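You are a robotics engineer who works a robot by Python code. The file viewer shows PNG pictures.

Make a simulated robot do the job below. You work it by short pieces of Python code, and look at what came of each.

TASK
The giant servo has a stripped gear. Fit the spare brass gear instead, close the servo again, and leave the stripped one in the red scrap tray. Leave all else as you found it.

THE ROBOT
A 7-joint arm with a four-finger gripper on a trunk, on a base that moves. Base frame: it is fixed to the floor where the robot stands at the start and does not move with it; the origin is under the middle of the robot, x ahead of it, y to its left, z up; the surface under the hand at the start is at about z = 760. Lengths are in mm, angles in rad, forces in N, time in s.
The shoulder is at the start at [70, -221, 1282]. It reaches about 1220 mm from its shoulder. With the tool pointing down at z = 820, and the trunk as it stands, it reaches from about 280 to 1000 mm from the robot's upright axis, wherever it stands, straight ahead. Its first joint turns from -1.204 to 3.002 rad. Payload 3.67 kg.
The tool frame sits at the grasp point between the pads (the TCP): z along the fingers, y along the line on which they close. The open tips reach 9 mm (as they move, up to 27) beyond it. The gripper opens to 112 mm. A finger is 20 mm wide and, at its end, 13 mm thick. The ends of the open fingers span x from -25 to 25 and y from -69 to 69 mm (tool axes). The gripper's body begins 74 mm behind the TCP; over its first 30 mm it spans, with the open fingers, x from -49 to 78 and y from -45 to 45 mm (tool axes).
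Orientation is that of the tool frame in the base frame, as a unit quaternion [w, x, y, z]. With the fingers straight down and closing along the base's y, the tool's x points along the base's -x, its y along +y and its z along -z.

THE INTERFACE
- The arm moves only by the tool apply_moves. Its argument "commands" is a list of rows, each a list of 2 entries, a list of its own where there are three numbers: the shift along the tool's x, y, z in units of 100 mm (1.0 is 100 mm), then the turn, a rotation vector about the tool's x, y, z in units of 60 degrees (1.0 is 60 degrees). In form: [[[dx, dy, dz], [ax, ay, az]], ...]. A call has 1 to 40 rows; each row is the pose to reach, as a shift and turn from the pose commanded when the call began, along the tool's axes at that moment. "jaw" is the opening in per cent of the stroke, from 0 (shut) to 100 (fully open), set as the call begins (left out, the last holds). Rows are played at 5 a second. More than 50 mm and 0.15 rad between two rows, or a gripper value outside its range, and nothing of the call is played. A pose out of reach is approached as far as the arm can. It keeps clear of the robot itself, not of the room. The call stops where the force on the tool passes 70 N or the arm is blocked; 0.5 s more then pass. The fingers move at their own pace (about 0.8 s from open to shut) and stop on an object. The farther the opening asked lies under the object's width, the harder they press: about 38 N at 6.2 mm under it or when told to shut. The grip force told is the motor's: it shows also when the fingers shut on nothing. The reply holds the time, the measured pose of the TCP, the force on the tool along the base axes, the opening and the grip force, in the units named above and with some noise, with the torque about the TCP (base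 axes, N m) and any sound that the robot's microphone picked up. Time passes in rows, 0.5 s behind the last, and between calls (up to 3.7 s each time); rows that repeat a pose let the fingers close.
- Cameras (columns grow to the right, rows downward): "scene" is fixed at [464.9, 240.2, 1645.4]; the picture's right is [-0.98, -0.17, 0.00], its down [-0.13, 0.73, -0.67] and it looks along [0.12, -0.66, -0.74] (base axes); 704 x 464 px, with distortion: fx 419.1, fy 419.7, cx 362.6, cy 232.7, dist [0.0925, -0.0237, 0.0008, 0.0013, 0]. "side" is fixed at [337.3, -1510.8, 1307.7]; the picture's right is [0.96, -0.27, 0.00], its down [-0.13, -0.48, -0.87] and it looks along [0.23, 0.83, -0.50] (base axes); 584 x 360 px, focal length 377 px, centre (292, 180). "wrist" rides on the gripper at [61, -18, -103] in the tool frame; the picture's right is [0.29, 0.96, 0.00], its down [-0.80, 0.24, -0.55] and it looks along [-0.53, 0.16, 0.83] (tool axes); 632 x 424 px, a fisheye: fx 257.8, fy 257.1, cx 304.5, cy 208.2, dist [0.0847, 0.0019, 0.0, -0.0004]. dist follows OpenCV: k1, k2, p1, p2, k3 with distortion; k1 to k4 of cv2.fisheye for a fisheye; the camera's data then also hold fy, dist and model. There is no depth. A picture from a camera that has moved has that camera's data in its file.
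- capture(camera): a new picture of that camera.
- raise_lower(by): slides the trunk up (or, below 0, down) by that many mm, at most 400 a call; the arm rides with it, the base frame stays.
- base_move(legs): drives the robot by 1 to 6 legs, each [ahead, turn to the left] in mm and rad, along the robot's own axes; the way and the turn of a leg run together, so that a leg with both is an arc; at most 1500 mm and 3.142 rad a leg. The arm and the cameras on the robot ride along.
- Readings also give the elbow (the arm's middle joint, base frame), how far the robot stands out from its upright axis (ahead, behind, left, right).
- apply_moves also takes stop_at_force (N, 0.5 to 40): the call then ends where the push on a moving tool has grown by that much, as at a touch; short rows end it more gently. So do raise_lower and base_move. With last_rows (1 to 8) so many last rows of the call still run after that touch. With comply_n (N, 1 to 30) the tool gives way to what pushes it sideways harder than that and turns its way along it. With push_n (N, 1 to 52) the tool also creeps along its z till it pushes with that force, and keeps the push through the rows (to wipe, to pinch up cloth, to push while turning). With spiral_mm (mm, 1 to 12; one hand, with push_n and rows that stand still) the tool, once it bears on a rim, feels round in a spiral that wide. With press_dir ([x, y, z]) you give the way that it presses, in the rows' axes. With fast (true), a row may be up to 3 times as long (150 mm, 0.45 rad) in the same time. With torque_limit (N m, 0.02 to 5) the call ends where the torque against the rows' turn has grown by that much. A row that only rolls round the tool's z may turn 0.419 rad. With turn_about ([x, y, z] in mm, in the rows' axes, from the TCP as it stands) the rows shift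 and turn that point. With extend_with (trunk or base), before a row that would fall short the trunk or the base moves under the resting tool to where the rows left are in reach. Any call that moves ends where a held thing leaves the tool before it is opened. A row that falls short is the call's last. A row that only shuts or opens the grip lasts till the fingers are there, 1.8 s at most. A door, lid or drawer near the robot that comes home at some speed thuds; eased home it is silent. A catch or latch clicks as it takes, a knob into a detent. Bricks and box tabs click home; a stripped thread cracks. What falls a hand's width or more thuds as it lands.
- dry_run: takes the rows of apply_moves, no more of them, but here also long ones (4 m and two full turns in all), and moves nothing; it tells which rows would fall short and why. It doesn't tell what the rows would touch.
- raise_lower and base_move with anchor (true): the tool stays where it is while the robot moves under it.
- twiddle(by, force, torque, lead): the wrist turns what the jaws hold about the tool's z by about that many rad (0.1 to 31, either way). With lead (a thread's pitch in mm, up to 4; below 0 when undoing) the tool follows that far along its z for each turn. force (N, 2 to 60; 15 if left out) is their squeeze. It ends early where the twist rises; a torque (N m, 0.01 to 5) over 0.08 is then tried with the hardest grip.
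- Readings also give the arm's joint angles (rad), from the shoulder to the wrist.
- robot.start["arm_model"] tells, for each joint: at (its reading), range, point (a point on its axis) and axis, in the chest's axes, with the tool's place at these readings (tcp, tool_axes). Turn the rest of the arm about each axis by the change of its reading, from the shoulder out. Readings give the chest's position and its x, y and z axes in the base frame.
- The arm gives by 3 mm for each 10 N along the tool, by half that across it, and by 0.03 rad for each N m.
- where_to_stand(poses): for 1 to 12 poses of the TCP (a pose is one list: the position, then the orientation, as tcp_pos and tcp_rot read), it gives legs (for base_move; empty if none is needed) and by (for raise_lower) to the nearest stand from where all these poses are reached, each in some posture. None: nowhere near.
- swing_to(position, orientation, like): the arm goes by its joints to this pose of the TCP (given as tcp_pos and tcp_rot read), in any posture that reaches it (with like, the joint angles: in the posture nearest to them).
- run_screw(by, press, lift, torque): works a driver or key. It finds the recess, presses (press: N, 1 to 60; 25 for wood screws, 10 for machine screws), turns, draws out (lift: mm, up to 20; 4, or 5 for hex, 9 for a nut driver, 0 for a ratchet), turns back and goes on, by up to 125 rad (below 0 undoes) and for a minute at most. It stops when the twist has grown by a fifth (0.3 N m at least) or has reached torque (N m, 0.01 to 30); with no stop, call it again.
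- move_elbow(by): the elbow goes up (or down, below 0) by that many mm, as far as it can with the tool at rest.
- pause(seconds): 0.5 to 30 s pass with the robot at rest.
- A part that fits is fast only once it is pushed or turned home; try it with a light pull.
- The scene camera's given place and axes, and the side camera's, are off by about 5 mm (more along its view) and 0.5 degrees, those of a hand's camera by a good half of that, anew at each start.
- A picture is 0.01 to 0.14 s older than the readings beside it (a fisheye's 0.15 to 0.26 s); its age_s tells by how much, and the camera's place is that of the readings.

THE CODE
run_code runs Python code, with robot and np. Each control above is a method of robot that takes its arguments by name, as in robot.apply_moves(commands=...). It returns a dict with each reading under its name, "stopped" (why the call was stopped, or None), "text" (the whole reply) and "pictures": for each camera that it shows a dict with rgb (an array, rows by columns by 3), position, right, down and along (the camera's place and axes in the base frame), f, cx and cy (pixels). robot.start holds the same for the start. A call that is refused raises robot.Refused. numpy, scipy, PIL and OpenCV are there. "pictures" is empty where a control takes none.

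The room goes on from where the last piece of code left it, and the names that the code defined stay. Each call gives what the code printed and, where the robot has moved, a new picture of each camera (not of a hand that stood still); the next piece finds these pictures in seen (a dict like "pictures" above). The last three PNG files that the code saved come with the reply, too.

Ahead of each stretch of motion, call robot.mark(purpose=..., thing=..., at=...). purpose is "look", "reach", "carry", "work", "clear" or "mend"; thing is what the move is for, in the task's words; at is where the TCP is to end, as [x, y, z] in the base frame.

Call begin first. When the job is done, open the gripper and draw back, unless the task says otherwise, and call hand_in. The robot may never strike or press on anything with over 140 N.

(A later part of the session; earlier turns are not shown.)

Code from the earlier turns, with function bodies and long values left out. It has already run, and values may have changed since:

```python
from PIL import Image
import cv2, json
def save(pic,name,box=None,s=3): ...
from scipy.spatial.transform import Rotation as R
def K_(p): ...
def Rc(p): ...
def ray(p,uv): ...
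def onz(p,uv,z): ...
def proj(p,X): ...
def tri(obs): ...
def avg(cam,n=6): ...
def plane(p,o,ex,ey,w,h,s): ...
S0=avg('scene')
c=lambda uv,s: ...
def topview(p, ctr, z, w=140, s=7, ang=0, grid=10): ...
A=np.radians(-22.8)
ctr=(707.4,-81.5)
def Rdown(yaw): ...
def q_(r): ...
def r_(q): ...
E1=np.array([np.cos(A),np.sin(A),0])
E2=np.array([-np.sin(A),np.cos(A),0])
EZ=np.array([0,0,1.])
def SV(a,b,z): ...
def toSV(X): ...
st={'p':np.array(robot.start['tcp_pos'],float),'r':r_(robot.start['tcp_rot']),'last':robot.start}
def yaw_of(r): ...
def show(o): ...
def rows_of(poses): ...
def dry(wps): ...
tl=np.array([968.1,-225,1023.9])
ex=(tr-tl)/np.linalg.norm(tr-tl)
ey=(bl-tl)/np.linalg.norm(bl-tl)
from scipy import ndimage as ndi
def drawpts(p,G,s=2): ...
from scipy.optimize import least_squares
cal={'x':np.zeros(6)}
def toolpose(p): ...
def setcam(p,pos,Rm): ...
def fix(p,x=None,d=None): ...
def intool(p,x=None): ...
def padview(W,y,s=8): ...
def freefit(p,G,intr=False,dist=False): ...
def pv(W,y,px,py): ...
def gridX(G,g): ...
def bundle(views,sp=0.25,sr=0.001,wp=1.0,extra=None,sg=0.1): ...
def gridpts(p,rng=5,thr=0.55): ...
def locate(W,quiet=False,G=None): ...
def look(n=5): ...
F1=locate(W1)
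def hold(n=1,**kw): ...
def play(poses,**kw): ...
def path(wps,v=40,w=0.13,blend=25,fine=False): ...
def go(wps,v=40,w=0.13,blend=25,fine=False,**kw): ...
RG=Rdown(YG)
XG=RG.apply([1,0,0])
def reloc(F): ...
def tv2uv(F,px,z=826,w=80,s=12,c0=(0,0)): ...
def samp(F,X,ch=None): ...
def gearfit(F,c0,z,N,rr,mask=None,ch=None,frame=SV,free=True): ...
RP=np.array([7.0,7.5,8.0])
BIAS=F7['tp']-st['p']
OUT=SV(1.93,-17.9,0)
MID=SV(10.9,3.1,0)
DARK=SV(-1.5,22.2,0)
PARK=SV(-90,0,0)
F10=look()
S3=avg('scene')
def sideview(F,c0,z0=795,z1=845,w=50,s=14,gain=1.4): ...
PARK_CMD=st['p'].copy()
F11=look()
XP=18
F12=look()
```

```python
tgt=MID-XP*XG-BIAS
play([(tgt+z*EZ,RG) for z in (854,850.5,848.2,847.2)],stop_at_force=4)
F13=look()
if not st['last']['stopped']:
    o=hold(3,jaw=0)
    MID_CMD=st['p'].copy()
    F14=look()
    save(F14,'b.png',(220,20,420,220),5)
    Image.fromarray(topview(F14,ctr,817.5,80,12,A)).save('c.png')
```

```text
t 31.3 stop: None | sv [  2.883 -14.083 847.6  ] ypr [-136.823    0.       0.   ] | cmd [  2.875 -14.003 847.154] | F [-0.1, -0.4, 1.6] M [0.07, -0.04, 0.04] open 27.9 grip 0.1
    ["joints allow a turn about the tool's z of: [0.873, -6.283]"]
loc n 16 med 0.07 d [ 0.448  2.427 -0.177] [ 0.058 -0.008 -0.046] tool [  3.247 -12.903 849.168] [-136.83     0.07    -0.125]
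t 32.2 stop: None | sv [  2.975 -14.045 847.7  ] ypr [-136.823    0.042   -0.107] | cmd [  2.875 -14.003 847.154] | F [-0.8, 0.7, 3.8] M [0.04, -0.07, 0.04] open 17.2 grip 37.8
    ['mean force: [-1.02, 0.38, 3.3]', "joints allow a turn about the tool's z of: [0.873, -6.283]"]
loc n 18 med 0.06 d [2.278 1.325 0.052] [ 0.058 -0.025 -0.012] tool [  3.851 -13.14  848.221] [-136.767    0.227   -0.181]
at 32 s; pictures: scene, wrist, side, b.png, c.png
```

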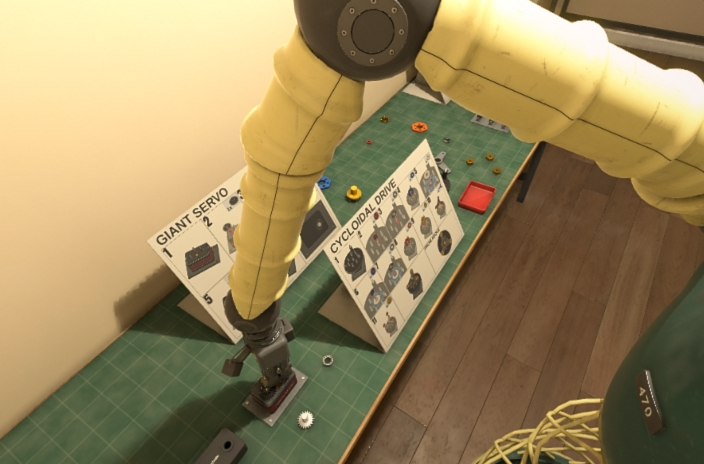

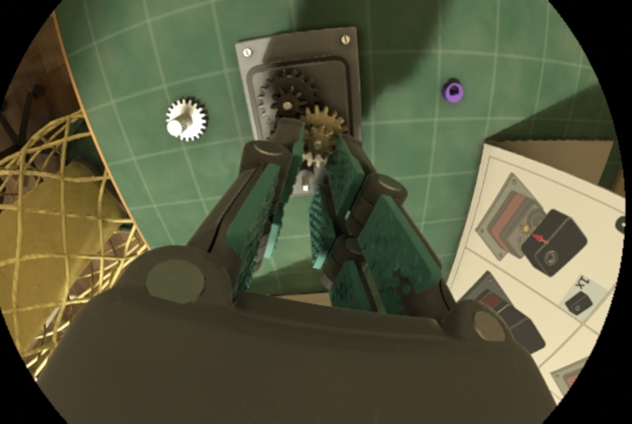

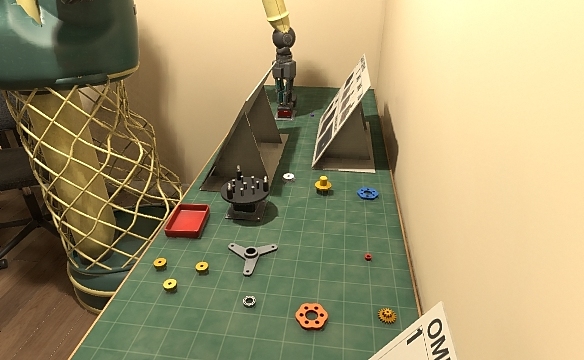

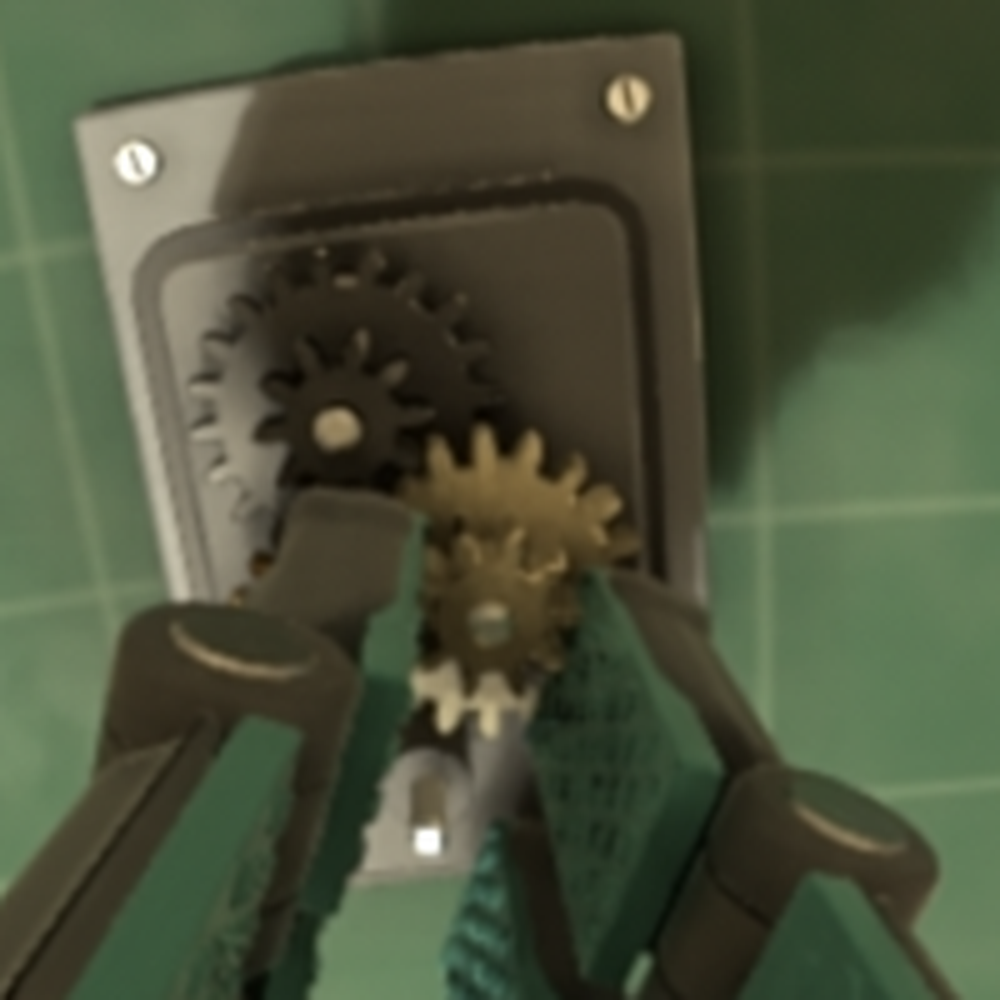

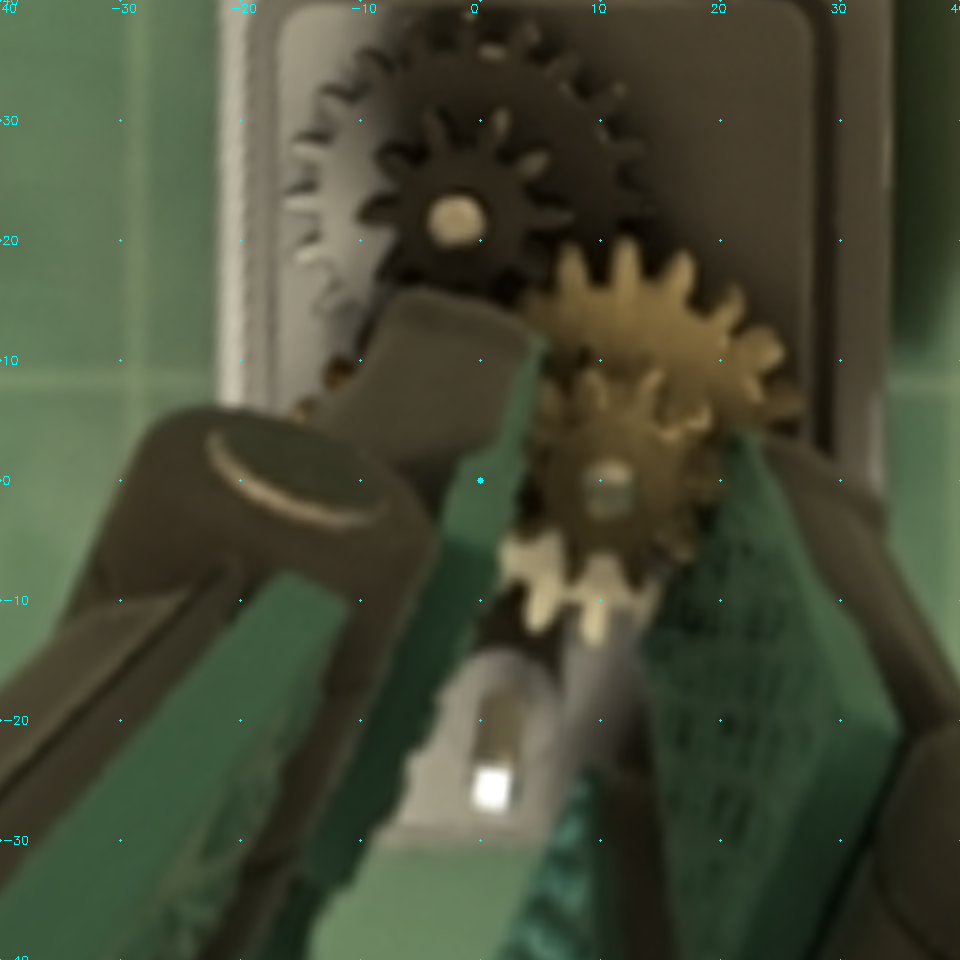

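```python
robot.mark(purpose='carry',thing='stripped gear',at=[292,-745,800])
o=play([(MID_CMD+EZ*h,RG) for h in (1.5,3.5,6,9,13,18,25,33,40,43)])
F15=look()
save(F15,'a.png',(220,20,420,220),5)
print(o['text'])
S4=avg('scene');D4=avg('side')
# calibrate the fixed cameras on the mat's grid
def fixedcal(p,jr):
    q=p
    for it in range(3):
        qq=dict(q); Gs=[]
        g=cal['g']; s=2; w=56; n=int(28*s); ax=(np.arange(n)-(n-1)/2)/s
        t=np.maximum(np.exp(-ax[None]**2/2/1.6**2),np.exp(-ax[:,None]**2/2/2.**2)).astype(np.float32)
        for i in range(-3,8):
            for j in jr:
                X=gridX(np.array([[i,j]]),g)[0]; uv=proj(q,X)
                if not(8<uv[0]<p['rgb'].shape[1]-8 and 8<uv[1]<p['rgb'].shape[0]-8): continue
                im=topview(q,X,X[2],w,s,A,0).astype(np.float32)
                gg=np.log(im[...,0]+im[...,1]+10); gg=gg-ndi.median_filter(gg[::2,::2],15).repeat(2,0).repeat(2,1)
                m=cv2.matchTemplate(gg.astype(np.float32),t,cv2.TM_CCOEFF_NORMED); y,x=np.unravel_index(m.argmax(),m.shape)
                pa=im[y:y+n,x:x+n]
                if m[y,x]<.6 or (pa[...,1]>pa[...,0]*1.02).mean()<.97: continue
                Gs.append((i,j,*proj(q,X+E1*((x+n/2)/s-w/2)-E2*((y+n/2)/s-w/2)),m[y,x]))
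        Gs=np.array(Gs)
        cam=lambda v:setcam(p,p['position']+v[:3],R.from_rotvec(v[3:6]).as_matrix()@Rc(p))
        s_=least_squares(lambda v:np.r_[(proj(cam(v),gridX(Gs,g))-Gs[:,2:4]).ravel()/.3,v[:3]/6,v[3:]/.01],np.zeros(6),loss='soft_l1',x_scale=[1,1,1,.001,.001,.001])
        q=cam(s_.x); print(len(Gs),s_.x[:3],np.degrees(s_.x[3:]),np.median(abs(s_.fun))*.3)
    return q
SC=fixedcal(S0,range(-22,7)); DC=fixedcal(D4,range(-22,-10))
Image.fromarray(np.hstack([topview(SC,SV(100,-900,0),765,800,1,A,50),topview(DC,SV(100,-900,0),765,800,1,A,50)])).save('b.png')
X,e=tri([(SC,c((961,298),2.5)),(DC,c((1161,946),3))]);print(X,toSV(X),e)
Image.fromarray(topview(DC,X,763.5,60,12,A)).save('c.png')
```

```text
t 34.6 stop: None | sv [  2.28  -15.747 889.4  ] ypr [-136.823   -0.064   -0.149] | cmd [  2.875 -14.003 890.154] | F [0.5, 0.0, 0.0] M [0.0, -0.02, -0.02] open 17.2 grip 37.8
    ["joints allow a turn about the tool's z of: [0.873, -6.283]"]
loc n 19 med 0.06 d [ 1.231  1.189 -0.531] [ 0.084 -0.052  0.003] tool [  3.239 -14.193 889.06 ] [-136.839    0.152   -0.175]
time_s: 34.6
tcp_pos: [703.4, -96.9, 889.4]
tcp_rot: [-0.001, 0.93, 0.368, -0.001]
contact_force: [0.5, 0.0, 0.0]
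moment: [0.0, -0.02, -0.02]
opening: 17.2
grasp_force: 37.8
joint angles: [2.192, -0.194, 0.082, 1.829, 0.134, -0.354, 2.466]
elbow: [506.9, -116.5, 1549.0]
joints allow a turn about the tool's z of: [0.873, -6.283]
trunk travel left (down, up): [-730.0, 110.0]
robot x, y, heading: [-0.3, 2.3, 0.002]
stands out: [761.0, 280.0, 300.0, 300.0]
chest position: [0.8, -0.7, 1282.9]
chest axes: [[1.0, 0.0, -0.0002], [0.0, 1.0, 0.0002], [0.0002, -0.0002, 1.0]]
105 [18.172 -0.018 -0.799] [ 0.075  0.554 -0.57 ] 0.48616617281001595
108 [22.225 -5.472  1.687] [ 0.383  0.81  -0.517] 0.6398546779092557
116 [ 8.146 -8.93  -5.028] [ 0.472 -0.035 -0.296] 0.15471097776501502
80 [-2.414 -1.681  2.183] [-0.091 -0.069 -0.289] 0.05779207234395756
79 [-2.161 -1.766  2.271] [-0.092 -0.057 -0.275] 0.008086816144725617
79 [-2.02  -1.832  2.313] [-0.092 -0.052 -0.266] 0.005856567918357314
[  624.725 -1114.667   762.132] [ 324.153 -984.477  762.132] [array([-0., -0.]), array([-0.1,  0. ])]
at 35 s; pictures: scene, wrist, side, a.png, b.png, c.png
```

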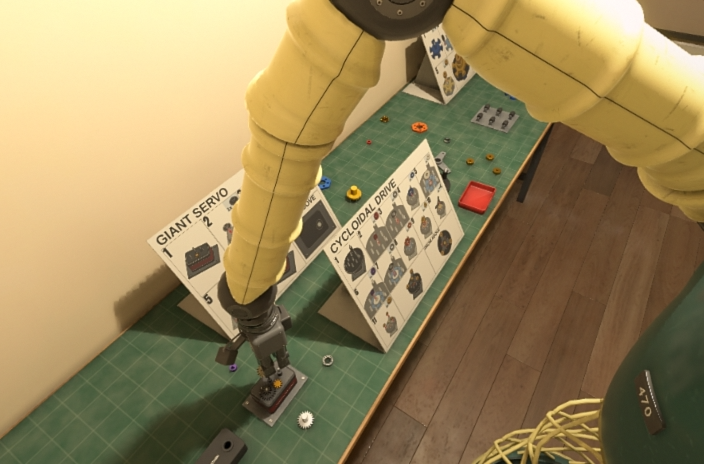

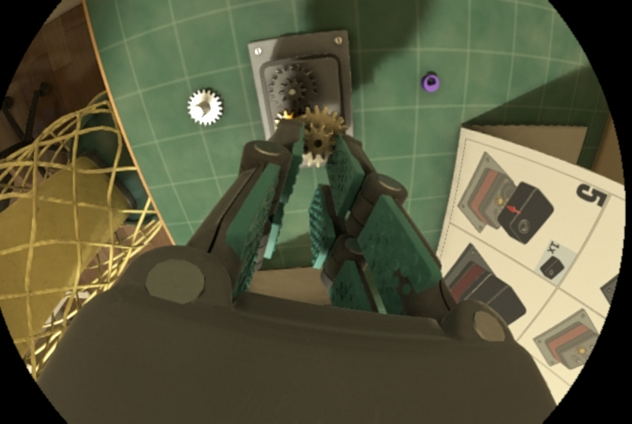

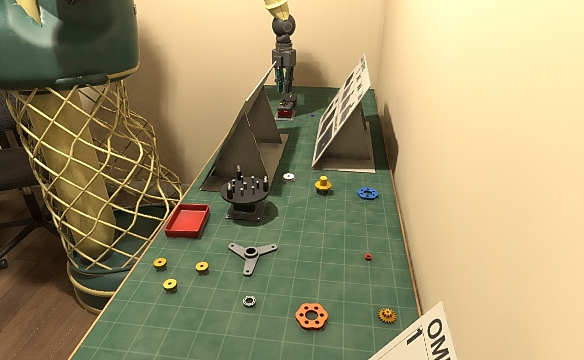

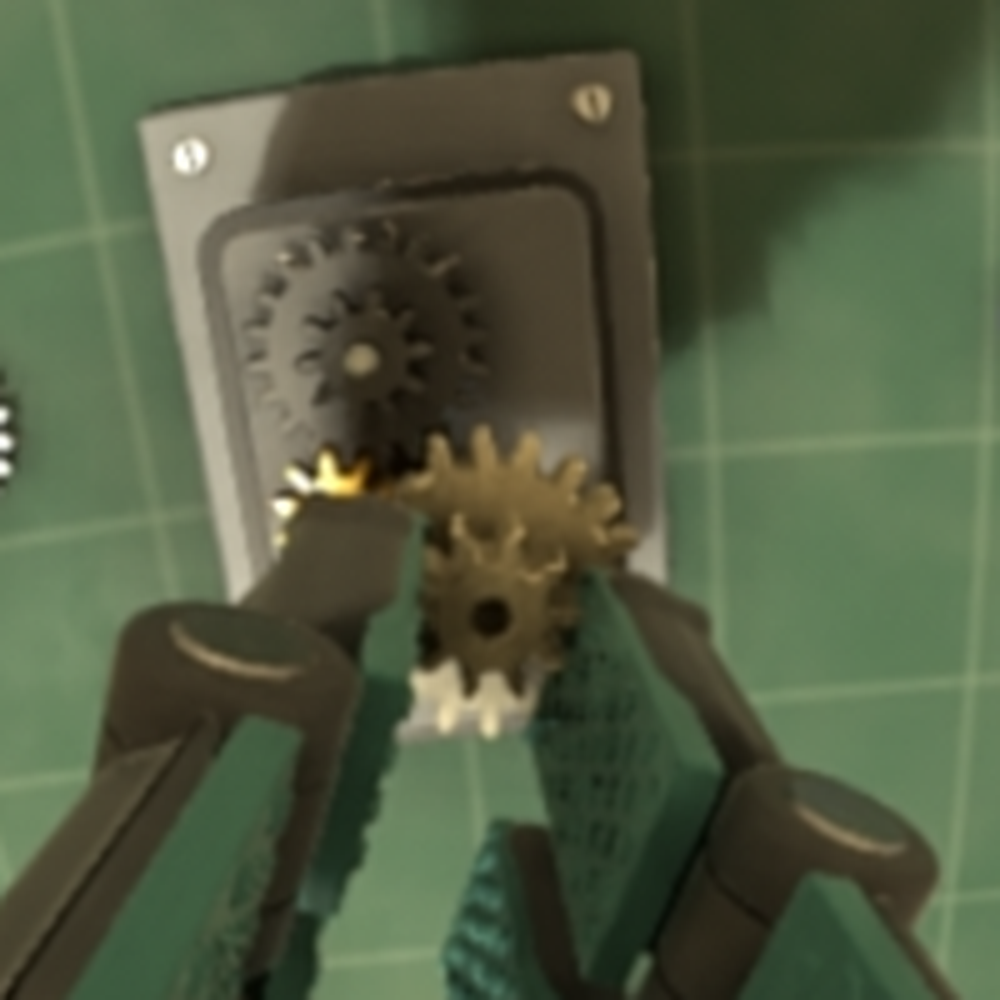

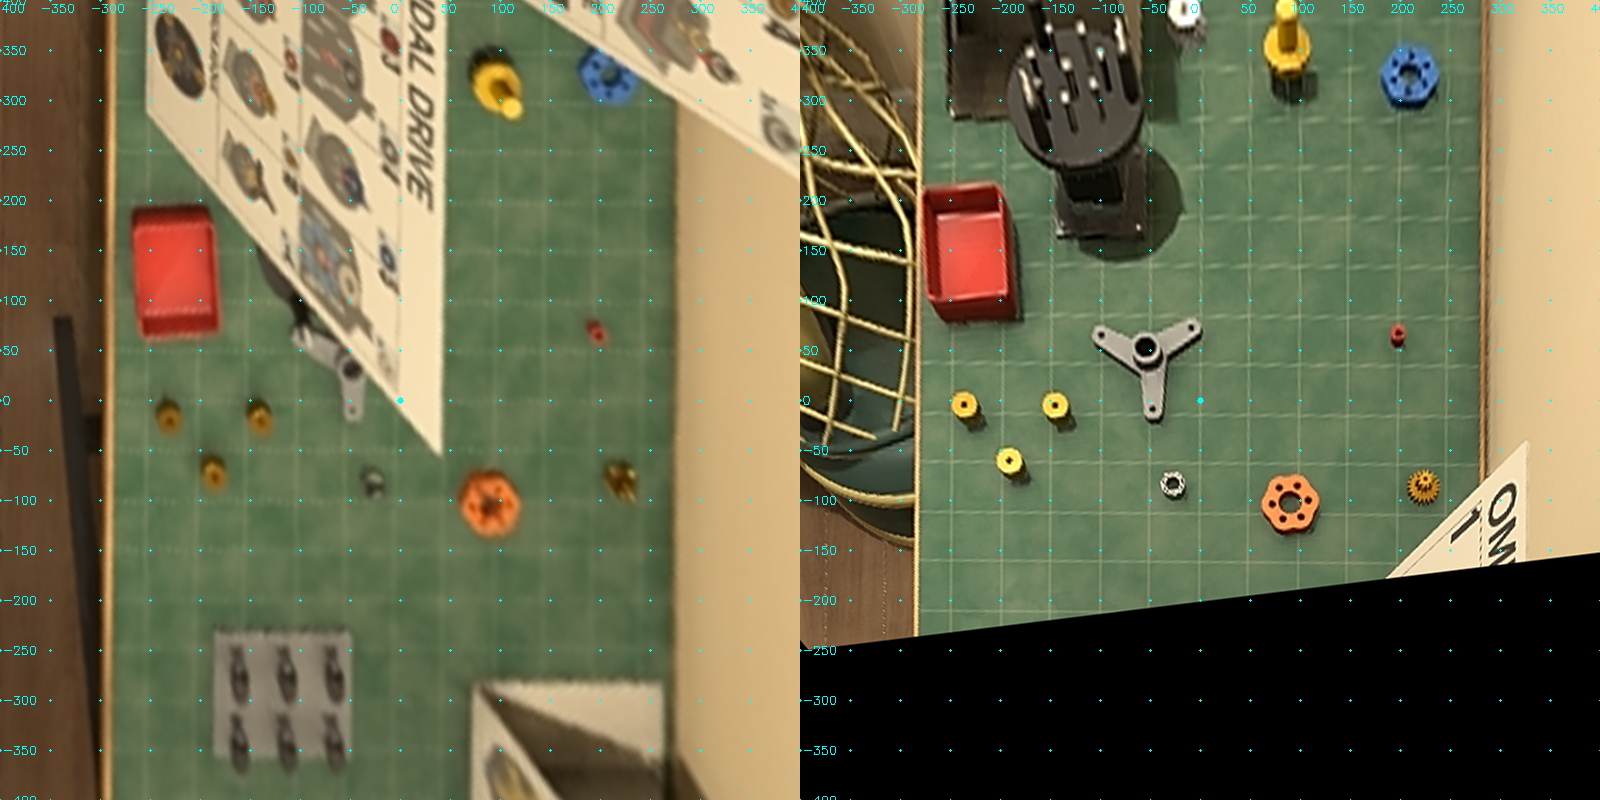

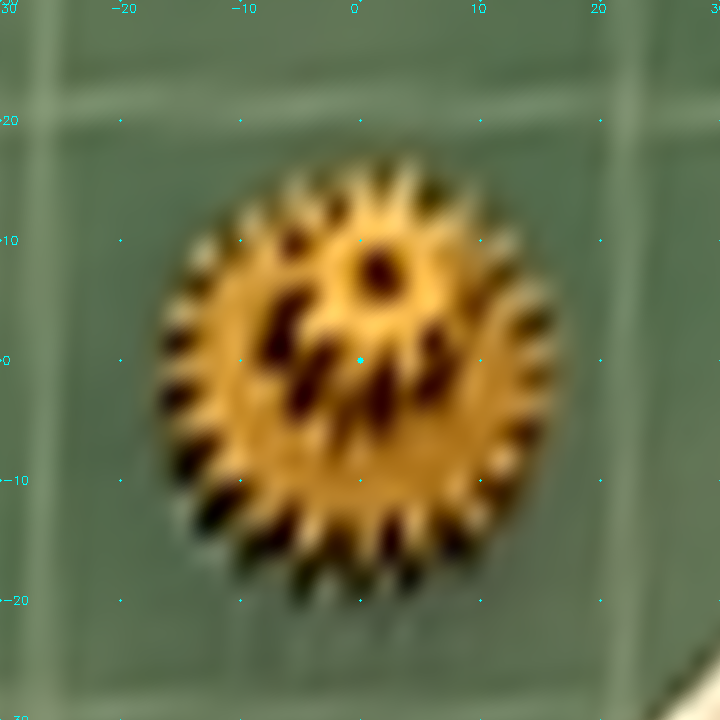

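```python
X,e=tri([(SC,c((283,762),2.5)),(DC,c((1153,305),3))]);print('wall shadow',toSV(X),e)
X,e=tri([(SC,c((1064,346),2.5)),(DC,c((740,301),3))]);print('cyc top right',X,toSV(X),e)
X,e=tri([(SC,c((808,622),2.5)),(DC,c((827,185),3))]);print('cyc top left',X,toSV(X),e)
X,e=tri([(SC,c((722,337),2.5)),(DC,c((1112,258),3))]);print('servo card top right',X,toSV(X),e)
X,e=tri([(SC,c((1044,57),2.5)),(DC,c((1324,904),3))]);print('omni top left',X,toSV(X),e)
X=onz(SC,c((1300,503),2.5),0);print('leg foot',X,toSV(X))
for a,b in [((1178,452),(600,697)),((1240,467),(492,695)),((1208,527),(535,613)),((1145,509),(630,613))]:
    X,e=tri([(SC,c(a,2.5)),(DC,c(b,3))]);print('tray',X,toSV(X))
print('base rim',onz(DC,[c((300,942),3),c((235,905),3),c((210,840),3)],20), onz(DC,[c((330,880),3),c((205,820),3),c((480,610),3)],150))
print('robot in SV',toSV([0,0,0]),toSV([70,-230,0]))
Image.fromarray(np.hstack([topview(DC,(0,0),150,1400,.5,0,100),topview(F1,(0,0),150,1400,.5,0,100)])).save('a.png')
save(D4,'b.png',(0,0,300,360),3)
dry([(np.array([690,-95,1000]),RG),(np.array([560,-60,1110]),RG)])
```

```text
wall shadow [407.009  56.161 820.207] [array([2.3, 1.5]), array([ 1.1, -0.9])]
cyc top right [ 468.366 -647.233 1023.988] [  -1.126 -614.158 1023.988] [array([-0., -0.]), array([-0.,  0.])]
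cyc top left [ 634.262 -263.082 1020.881] [   2.943 -195.735 1020.881] [array([0.9, 0.5]), array([ 0.6, -0.2])]
servo card top right [ 807.222 -611.322 1021.082] [ 297.337 -449.74  1021.082] [array([-0.4, -0.4]), array([-0.4,  0.3])]
omni top left [  545.533 -1304.397  1024.531] [  324.672 -1190.07   1024.531] [array([0.1, 0.1]), array([ 0.4, -0.2])]
leg foot [  -96.058 -1599.647     0.   ] [ -152.373 -1710.876     0.   ]
tray [ 316.248 -800.521  777.653] [ -81.957 -814.416  777.653]
tray [ 241.086 -780.719  780.822] [-158.92  -825.288  780.822]
tray [ 277.083 -673.117  778.994] [-167.432 -712.144  778.994]
tray [ 351.057 -692.312  777.915] [ -91.8   -701.173  777.915]
base rim [[-146.385 -239.81    20.   ]
 [-247.622 -141.923   20.   ]
 [-310.823   10.623   20.   ]] [[ -74.619 -267.576  150.   ]
 [-261.08   -97.897  150.   ]
 [ 107.017  360.21   150.   ]]
robot in SV [-683.709 -198.997    0.   ] [-530.05  -383.899    0.   ]
every row is in reach
at 35 s; pictures: scene, wrist, side, a.png, b.png
```

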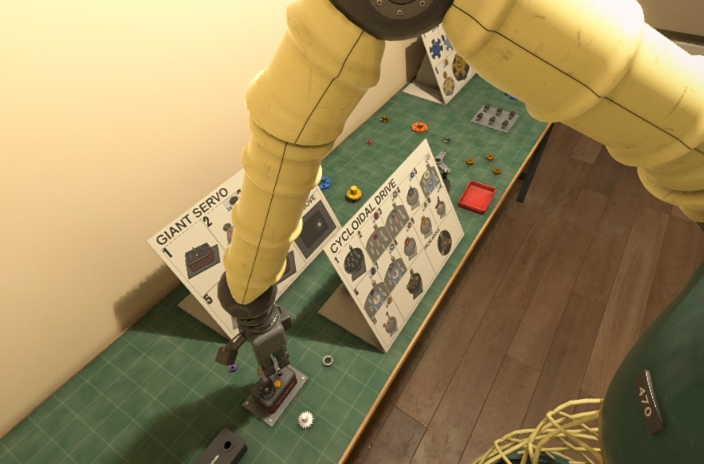

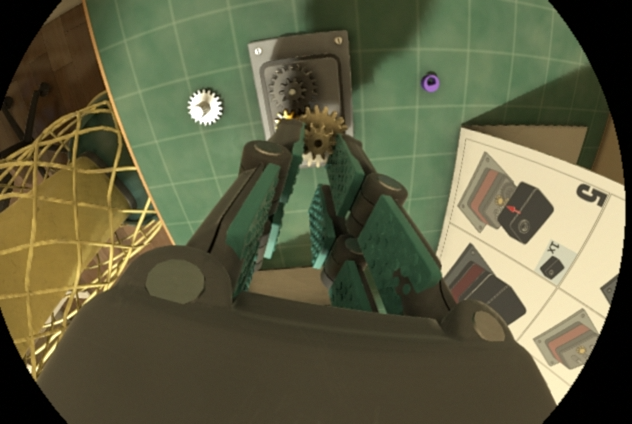

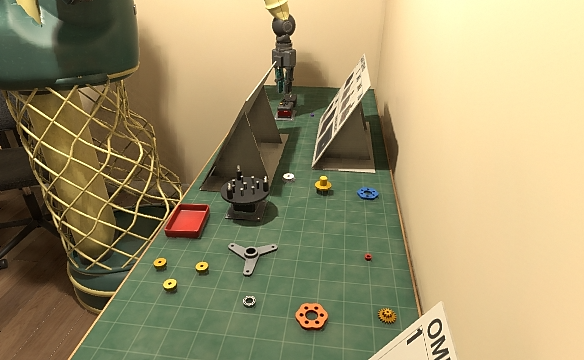

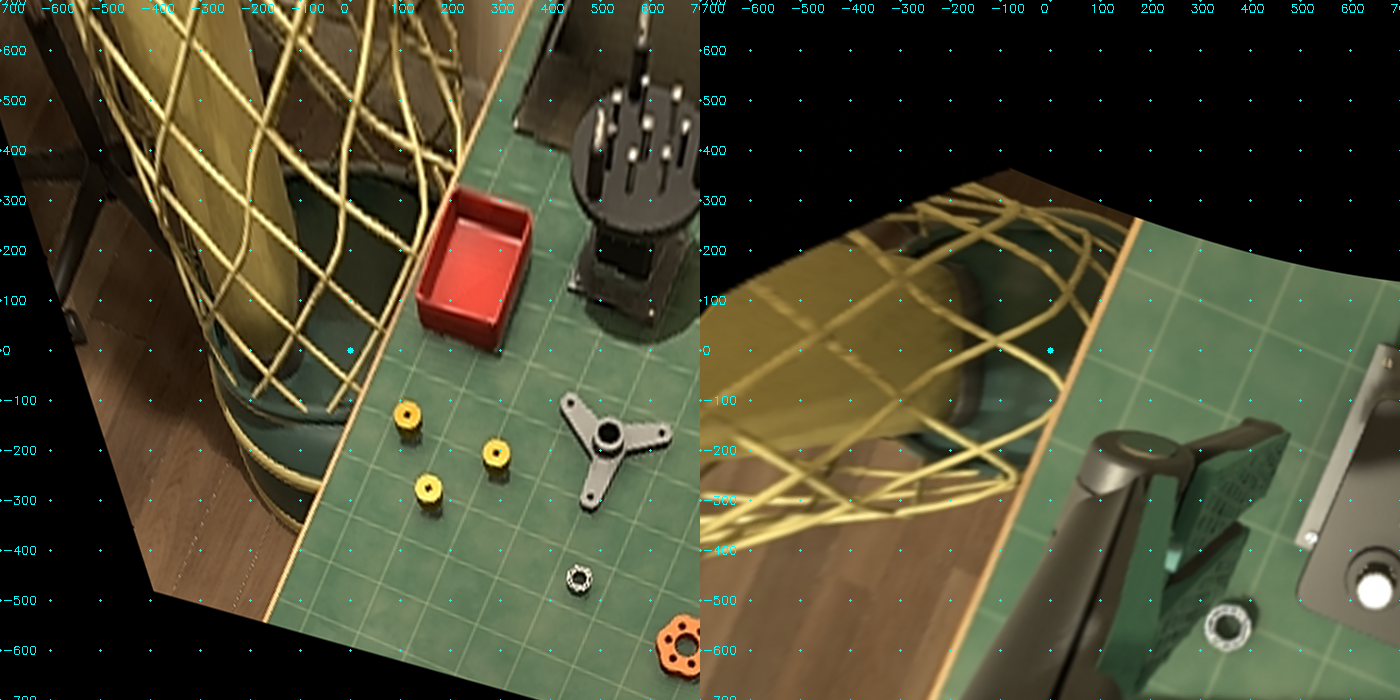

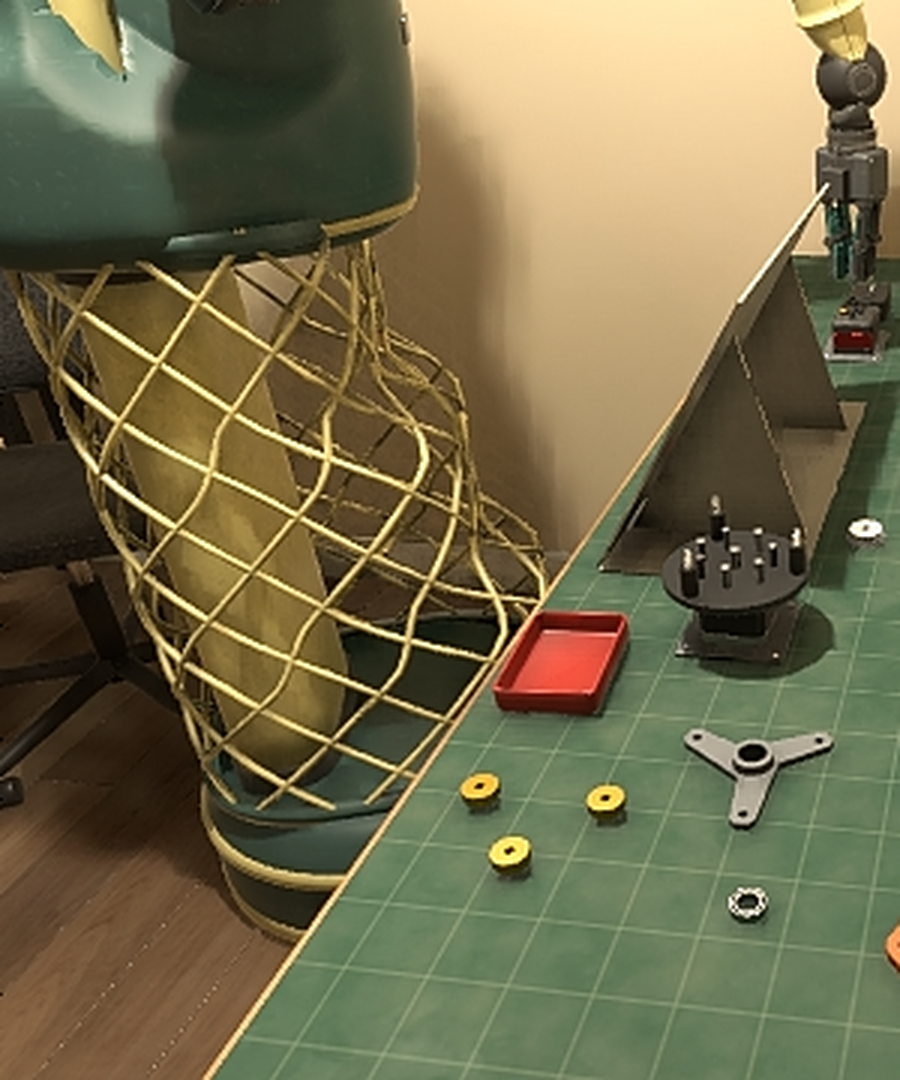

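```python
TRAY=SV(-125,-763,0)
bt=np.array([120,-120,0.]); hd=-np.pi/4
tcp_tray=TRAY-6*E2
loc=R.from_euler('z',-hd).apply(tcp_tray-bt)+1105*EZ; print(loc)
wps=[(np.array([682,-122,1098.]),Rdown(np.radians(-108))),(loc,Rdown(np.radians(-80)))]
dry(wps)
robot.mark(purpose='carry',thing='stripped gear',at=list(tcp_tray+798*EZ))
o=go(wps,v=42,blend=70)
print(o['joint angles'],o['elbow'])
if not o['stopped'] and o['tcp_pos'][2]>1098:
    o=robot.base_move(legs=[[0,hd],[170,0]])
    st['p']=np.array(o['tcp_pos']);st['r']=r_(o['tcp_rot']); print(o['text']); show(o)
```

```text
[ 562.957 -316.646 1105.   ]
every row is in reach
t 37.5 stop: None | sv [ -41.916 -273.949 1105.7  ] ypr [-80.345  -0.06   -0.249] | cmd [ -42.034 -272.747 1105.   ] | F [0.5, 0.4, -0.2] M [-0.02, 0.01, 0.01] open 17.2 grip 38.2
    ["joints allow a turn about the tool's z of: [2.443, -5.236]"]
[2.738, 0.284, -0.058, 2.236, -0.487, -0.531, 1.663] [300.2, -369.7, 1725.4]
time_s: 41.6
tcp_pos: [299.6, -741.1, 1104.5]
tcp_rot: [0.002, 0.885, 0.466, 0.0]
contact_force: [-0.1, 0.8, 0.1]
moment: [0.0, -0.01, 0.0]
opening: 17.2
grasp_force: 37.1
joint angles: [2.74, 0.283, -0.059, 2.239, -0.49, -0.522, 1.656]
elbow: [77.5, -593.1, 1728.0]
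trunk travel left (down, up): [-730.0, 110.0]
robot x, y, heading: [119.4, -120.3, -0.781]
stands out: [625.0, 280.0, 300.0, 444.0]
chest position: [120.6, -120.2, 1281.3]
chest axes: [[0.7124, -0.7018, 0.0008], [0.7018, 0.7124, 0.0002], [-0.0007, 0.0004, 1.0]]
t 41.6 stop: None | sv [-120.331 -766.09  1104.5  ] ypr [-124.462   -0.107    0.203] | cmd [-120.331 -766.09  1104.5  ] | F [-0.1, 0.8, 0.1] M [0.0, -0.01, 0.0] open 17.2 grip 37.1
at 42 s; pictures: scene, wrist, side
```

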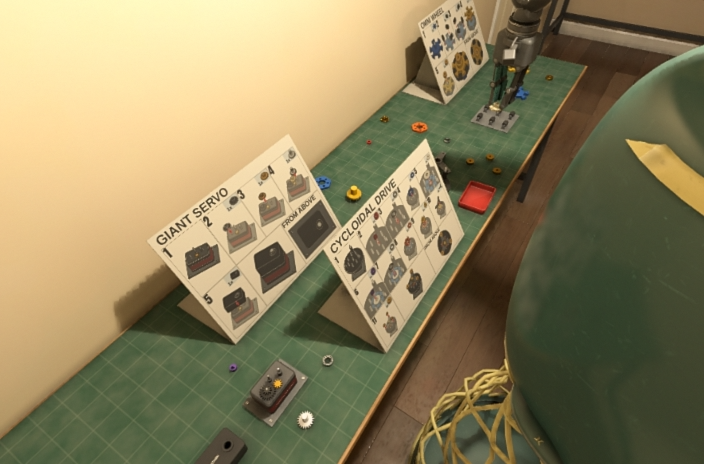

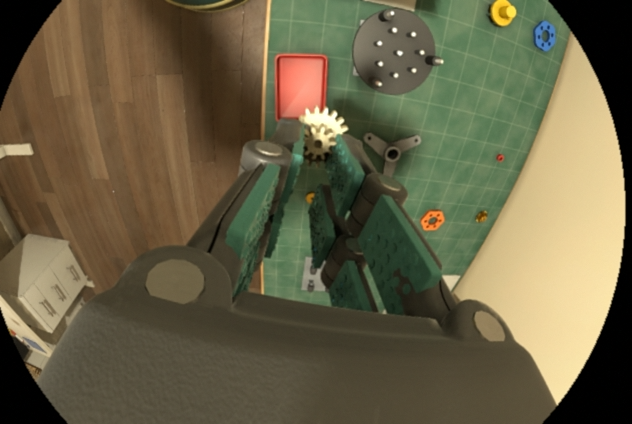

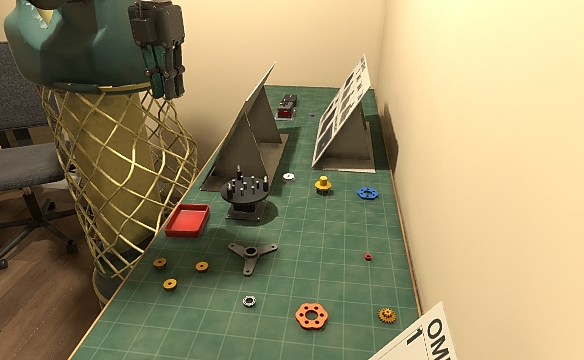

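```python
F16=look()
S5=avg('scene',8)
Image.fromarray(plane(S5,tl,ex,ey,425,305,3.5)).save('a.png')
Image.fromarray(topview(F16,TRAY,779,340,3,A,20)).save('b.png')
save(S5,'c.png',(230,345,340,440),10)
print(toSV(onz(F16,(482,217),765)))
```

```text
loc n 12 med 0.12 d [ 1.123  0.699 -1.245] [ 0.226 -0.051 -0.014] tool [-120.085 -764.923 1105.303] [-124.45     0.138    0.115]
[ 324.769 -984.918  765.   ]
at 42 s; pictures: a.png, b.png, c.png
```

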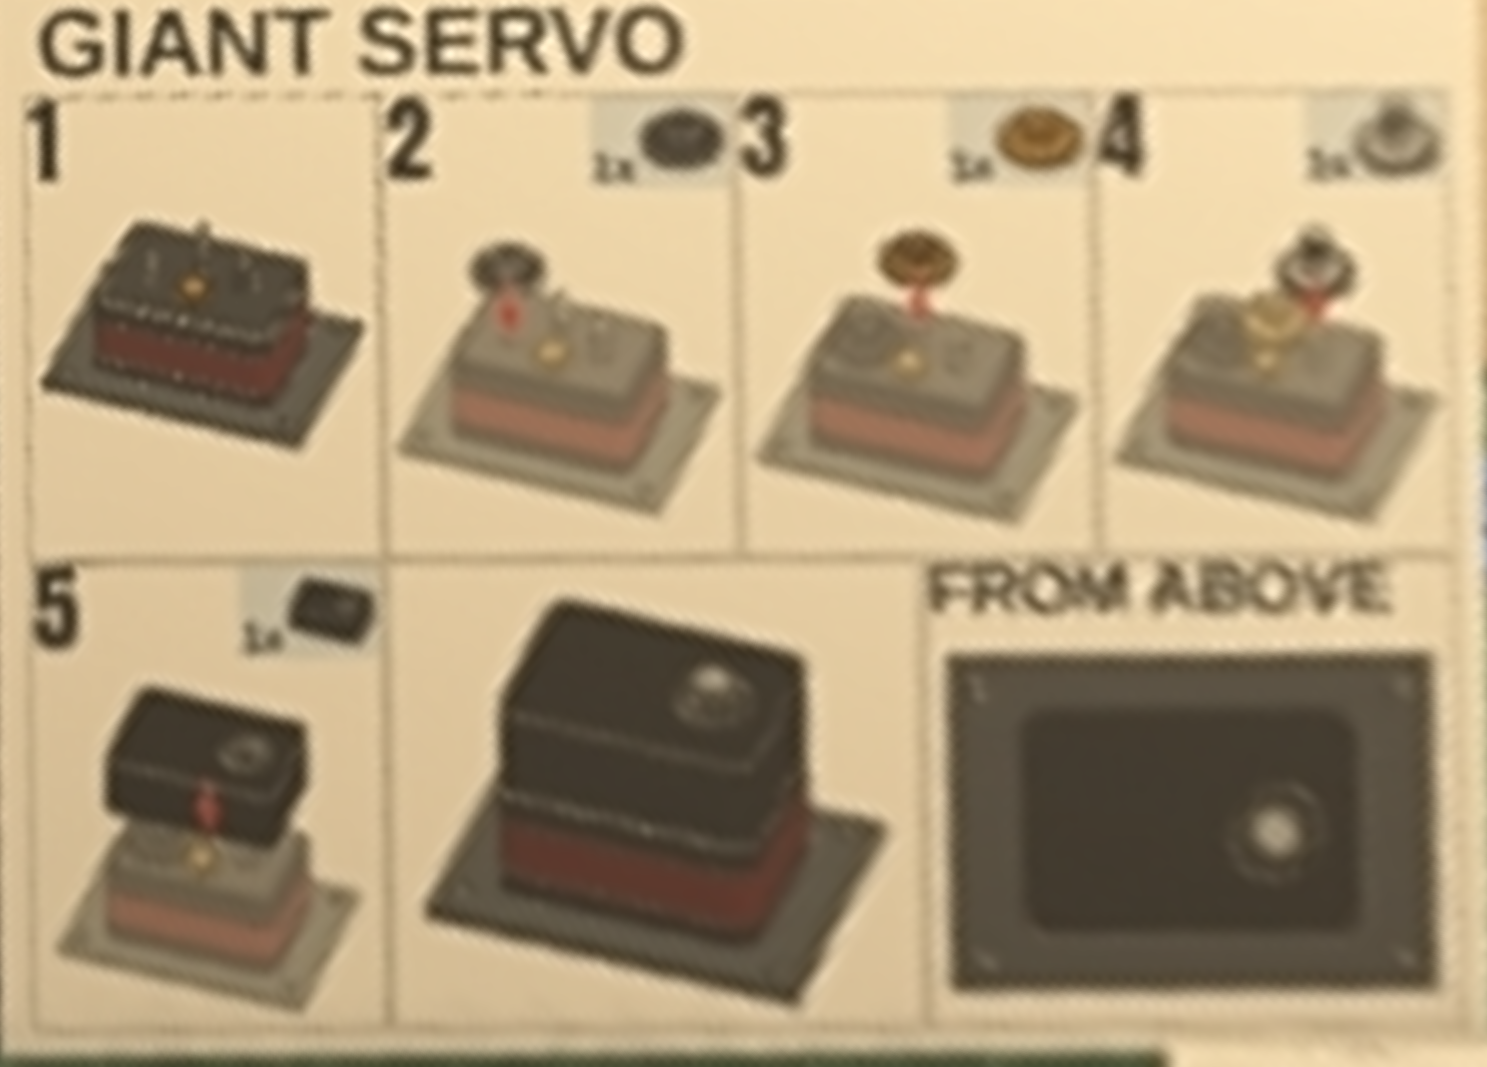

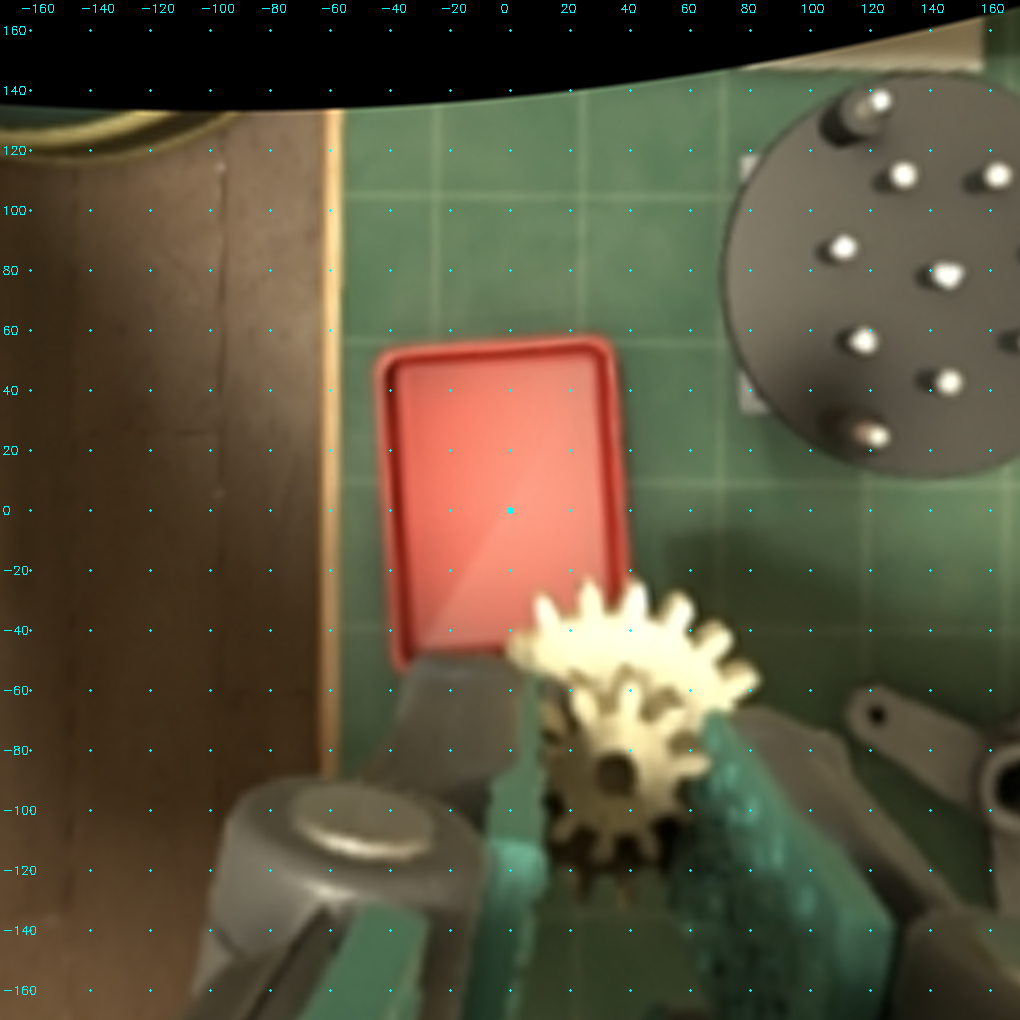

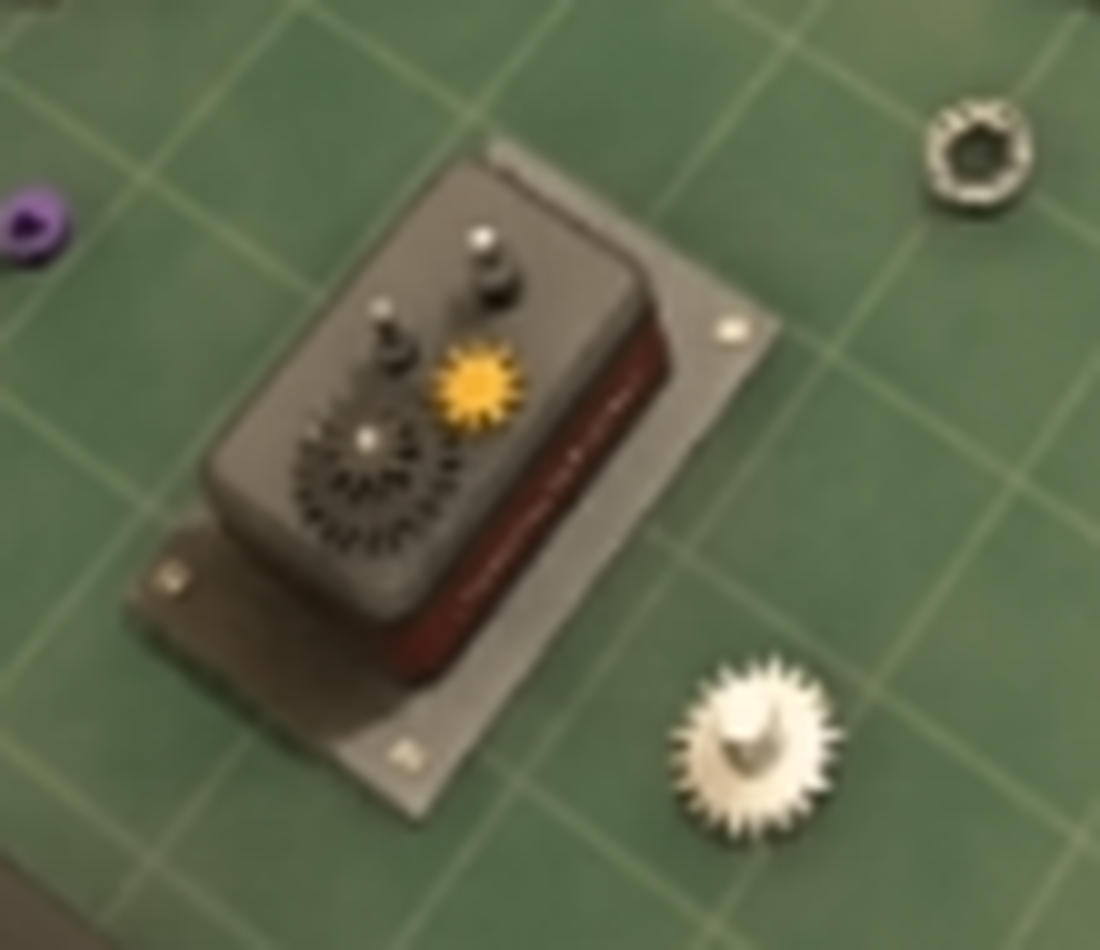

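```python
st['p']=F16['tp'].copy(); st['r']=Rdown(np.radians(-124.45))
TRAY=SV(-127,-762,0); RT=Rdown(np.radians(-111)); tt=TRAY-10*RT.apply([1,0,0])
go([(tt+900*EZ,RT),(tt+808*EZ,RT)],v=42)
o=play([(tt+z*EZ,RT) for z in np.arange(806,790,-2)],stop_at_force=3)
F17=look()
save(F17,'a.png',(180,0,480,300),3)
```

```text
t 43.8 stop: None | sv [-125.044 -771.651  809.8  ] ypr [-111.284    0.       0.   ] | cmd [-126.686 -771.995  808.   ] | F [0.7, 0.3, 0.0] M [-0.02, 0.0, 0.0] open 17.2 grip 37.4
    ["joints allow a turn about the tool's z of: [3.665, -4.887]"]
t 45.8 stop: stopped in row 8: the force on the tool changed by as much as was asked; the commanded pose now lies on the row's line, as far along as the tool got | sv [-124.182 -774.217  796.8  ] ypr [-111.284    0.065   -0.095] | cmd [-126.686 -771.995  796.8  ] | F [0.2, 0.6, 1.0] M [0.05, -0.01, 0.03] open 17.2 grip 37.7
    ["joints allow a turn about the tool's z of: [3.665, -4.363]", "stopped in row 8: the force on the tool changed by as much as was asked; the commanded pose now lies on the row's line, as far along as the tool got"]
loc n 5 med 0.09 d [-0.31   1.777  0.123] [-0.036 -0.03  -0.03 ] tool [-126.595 -771.134  796.875] [-111.299    0.12     0.053]
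at 46 s; pictures: scene, wrist, side, a.png
```

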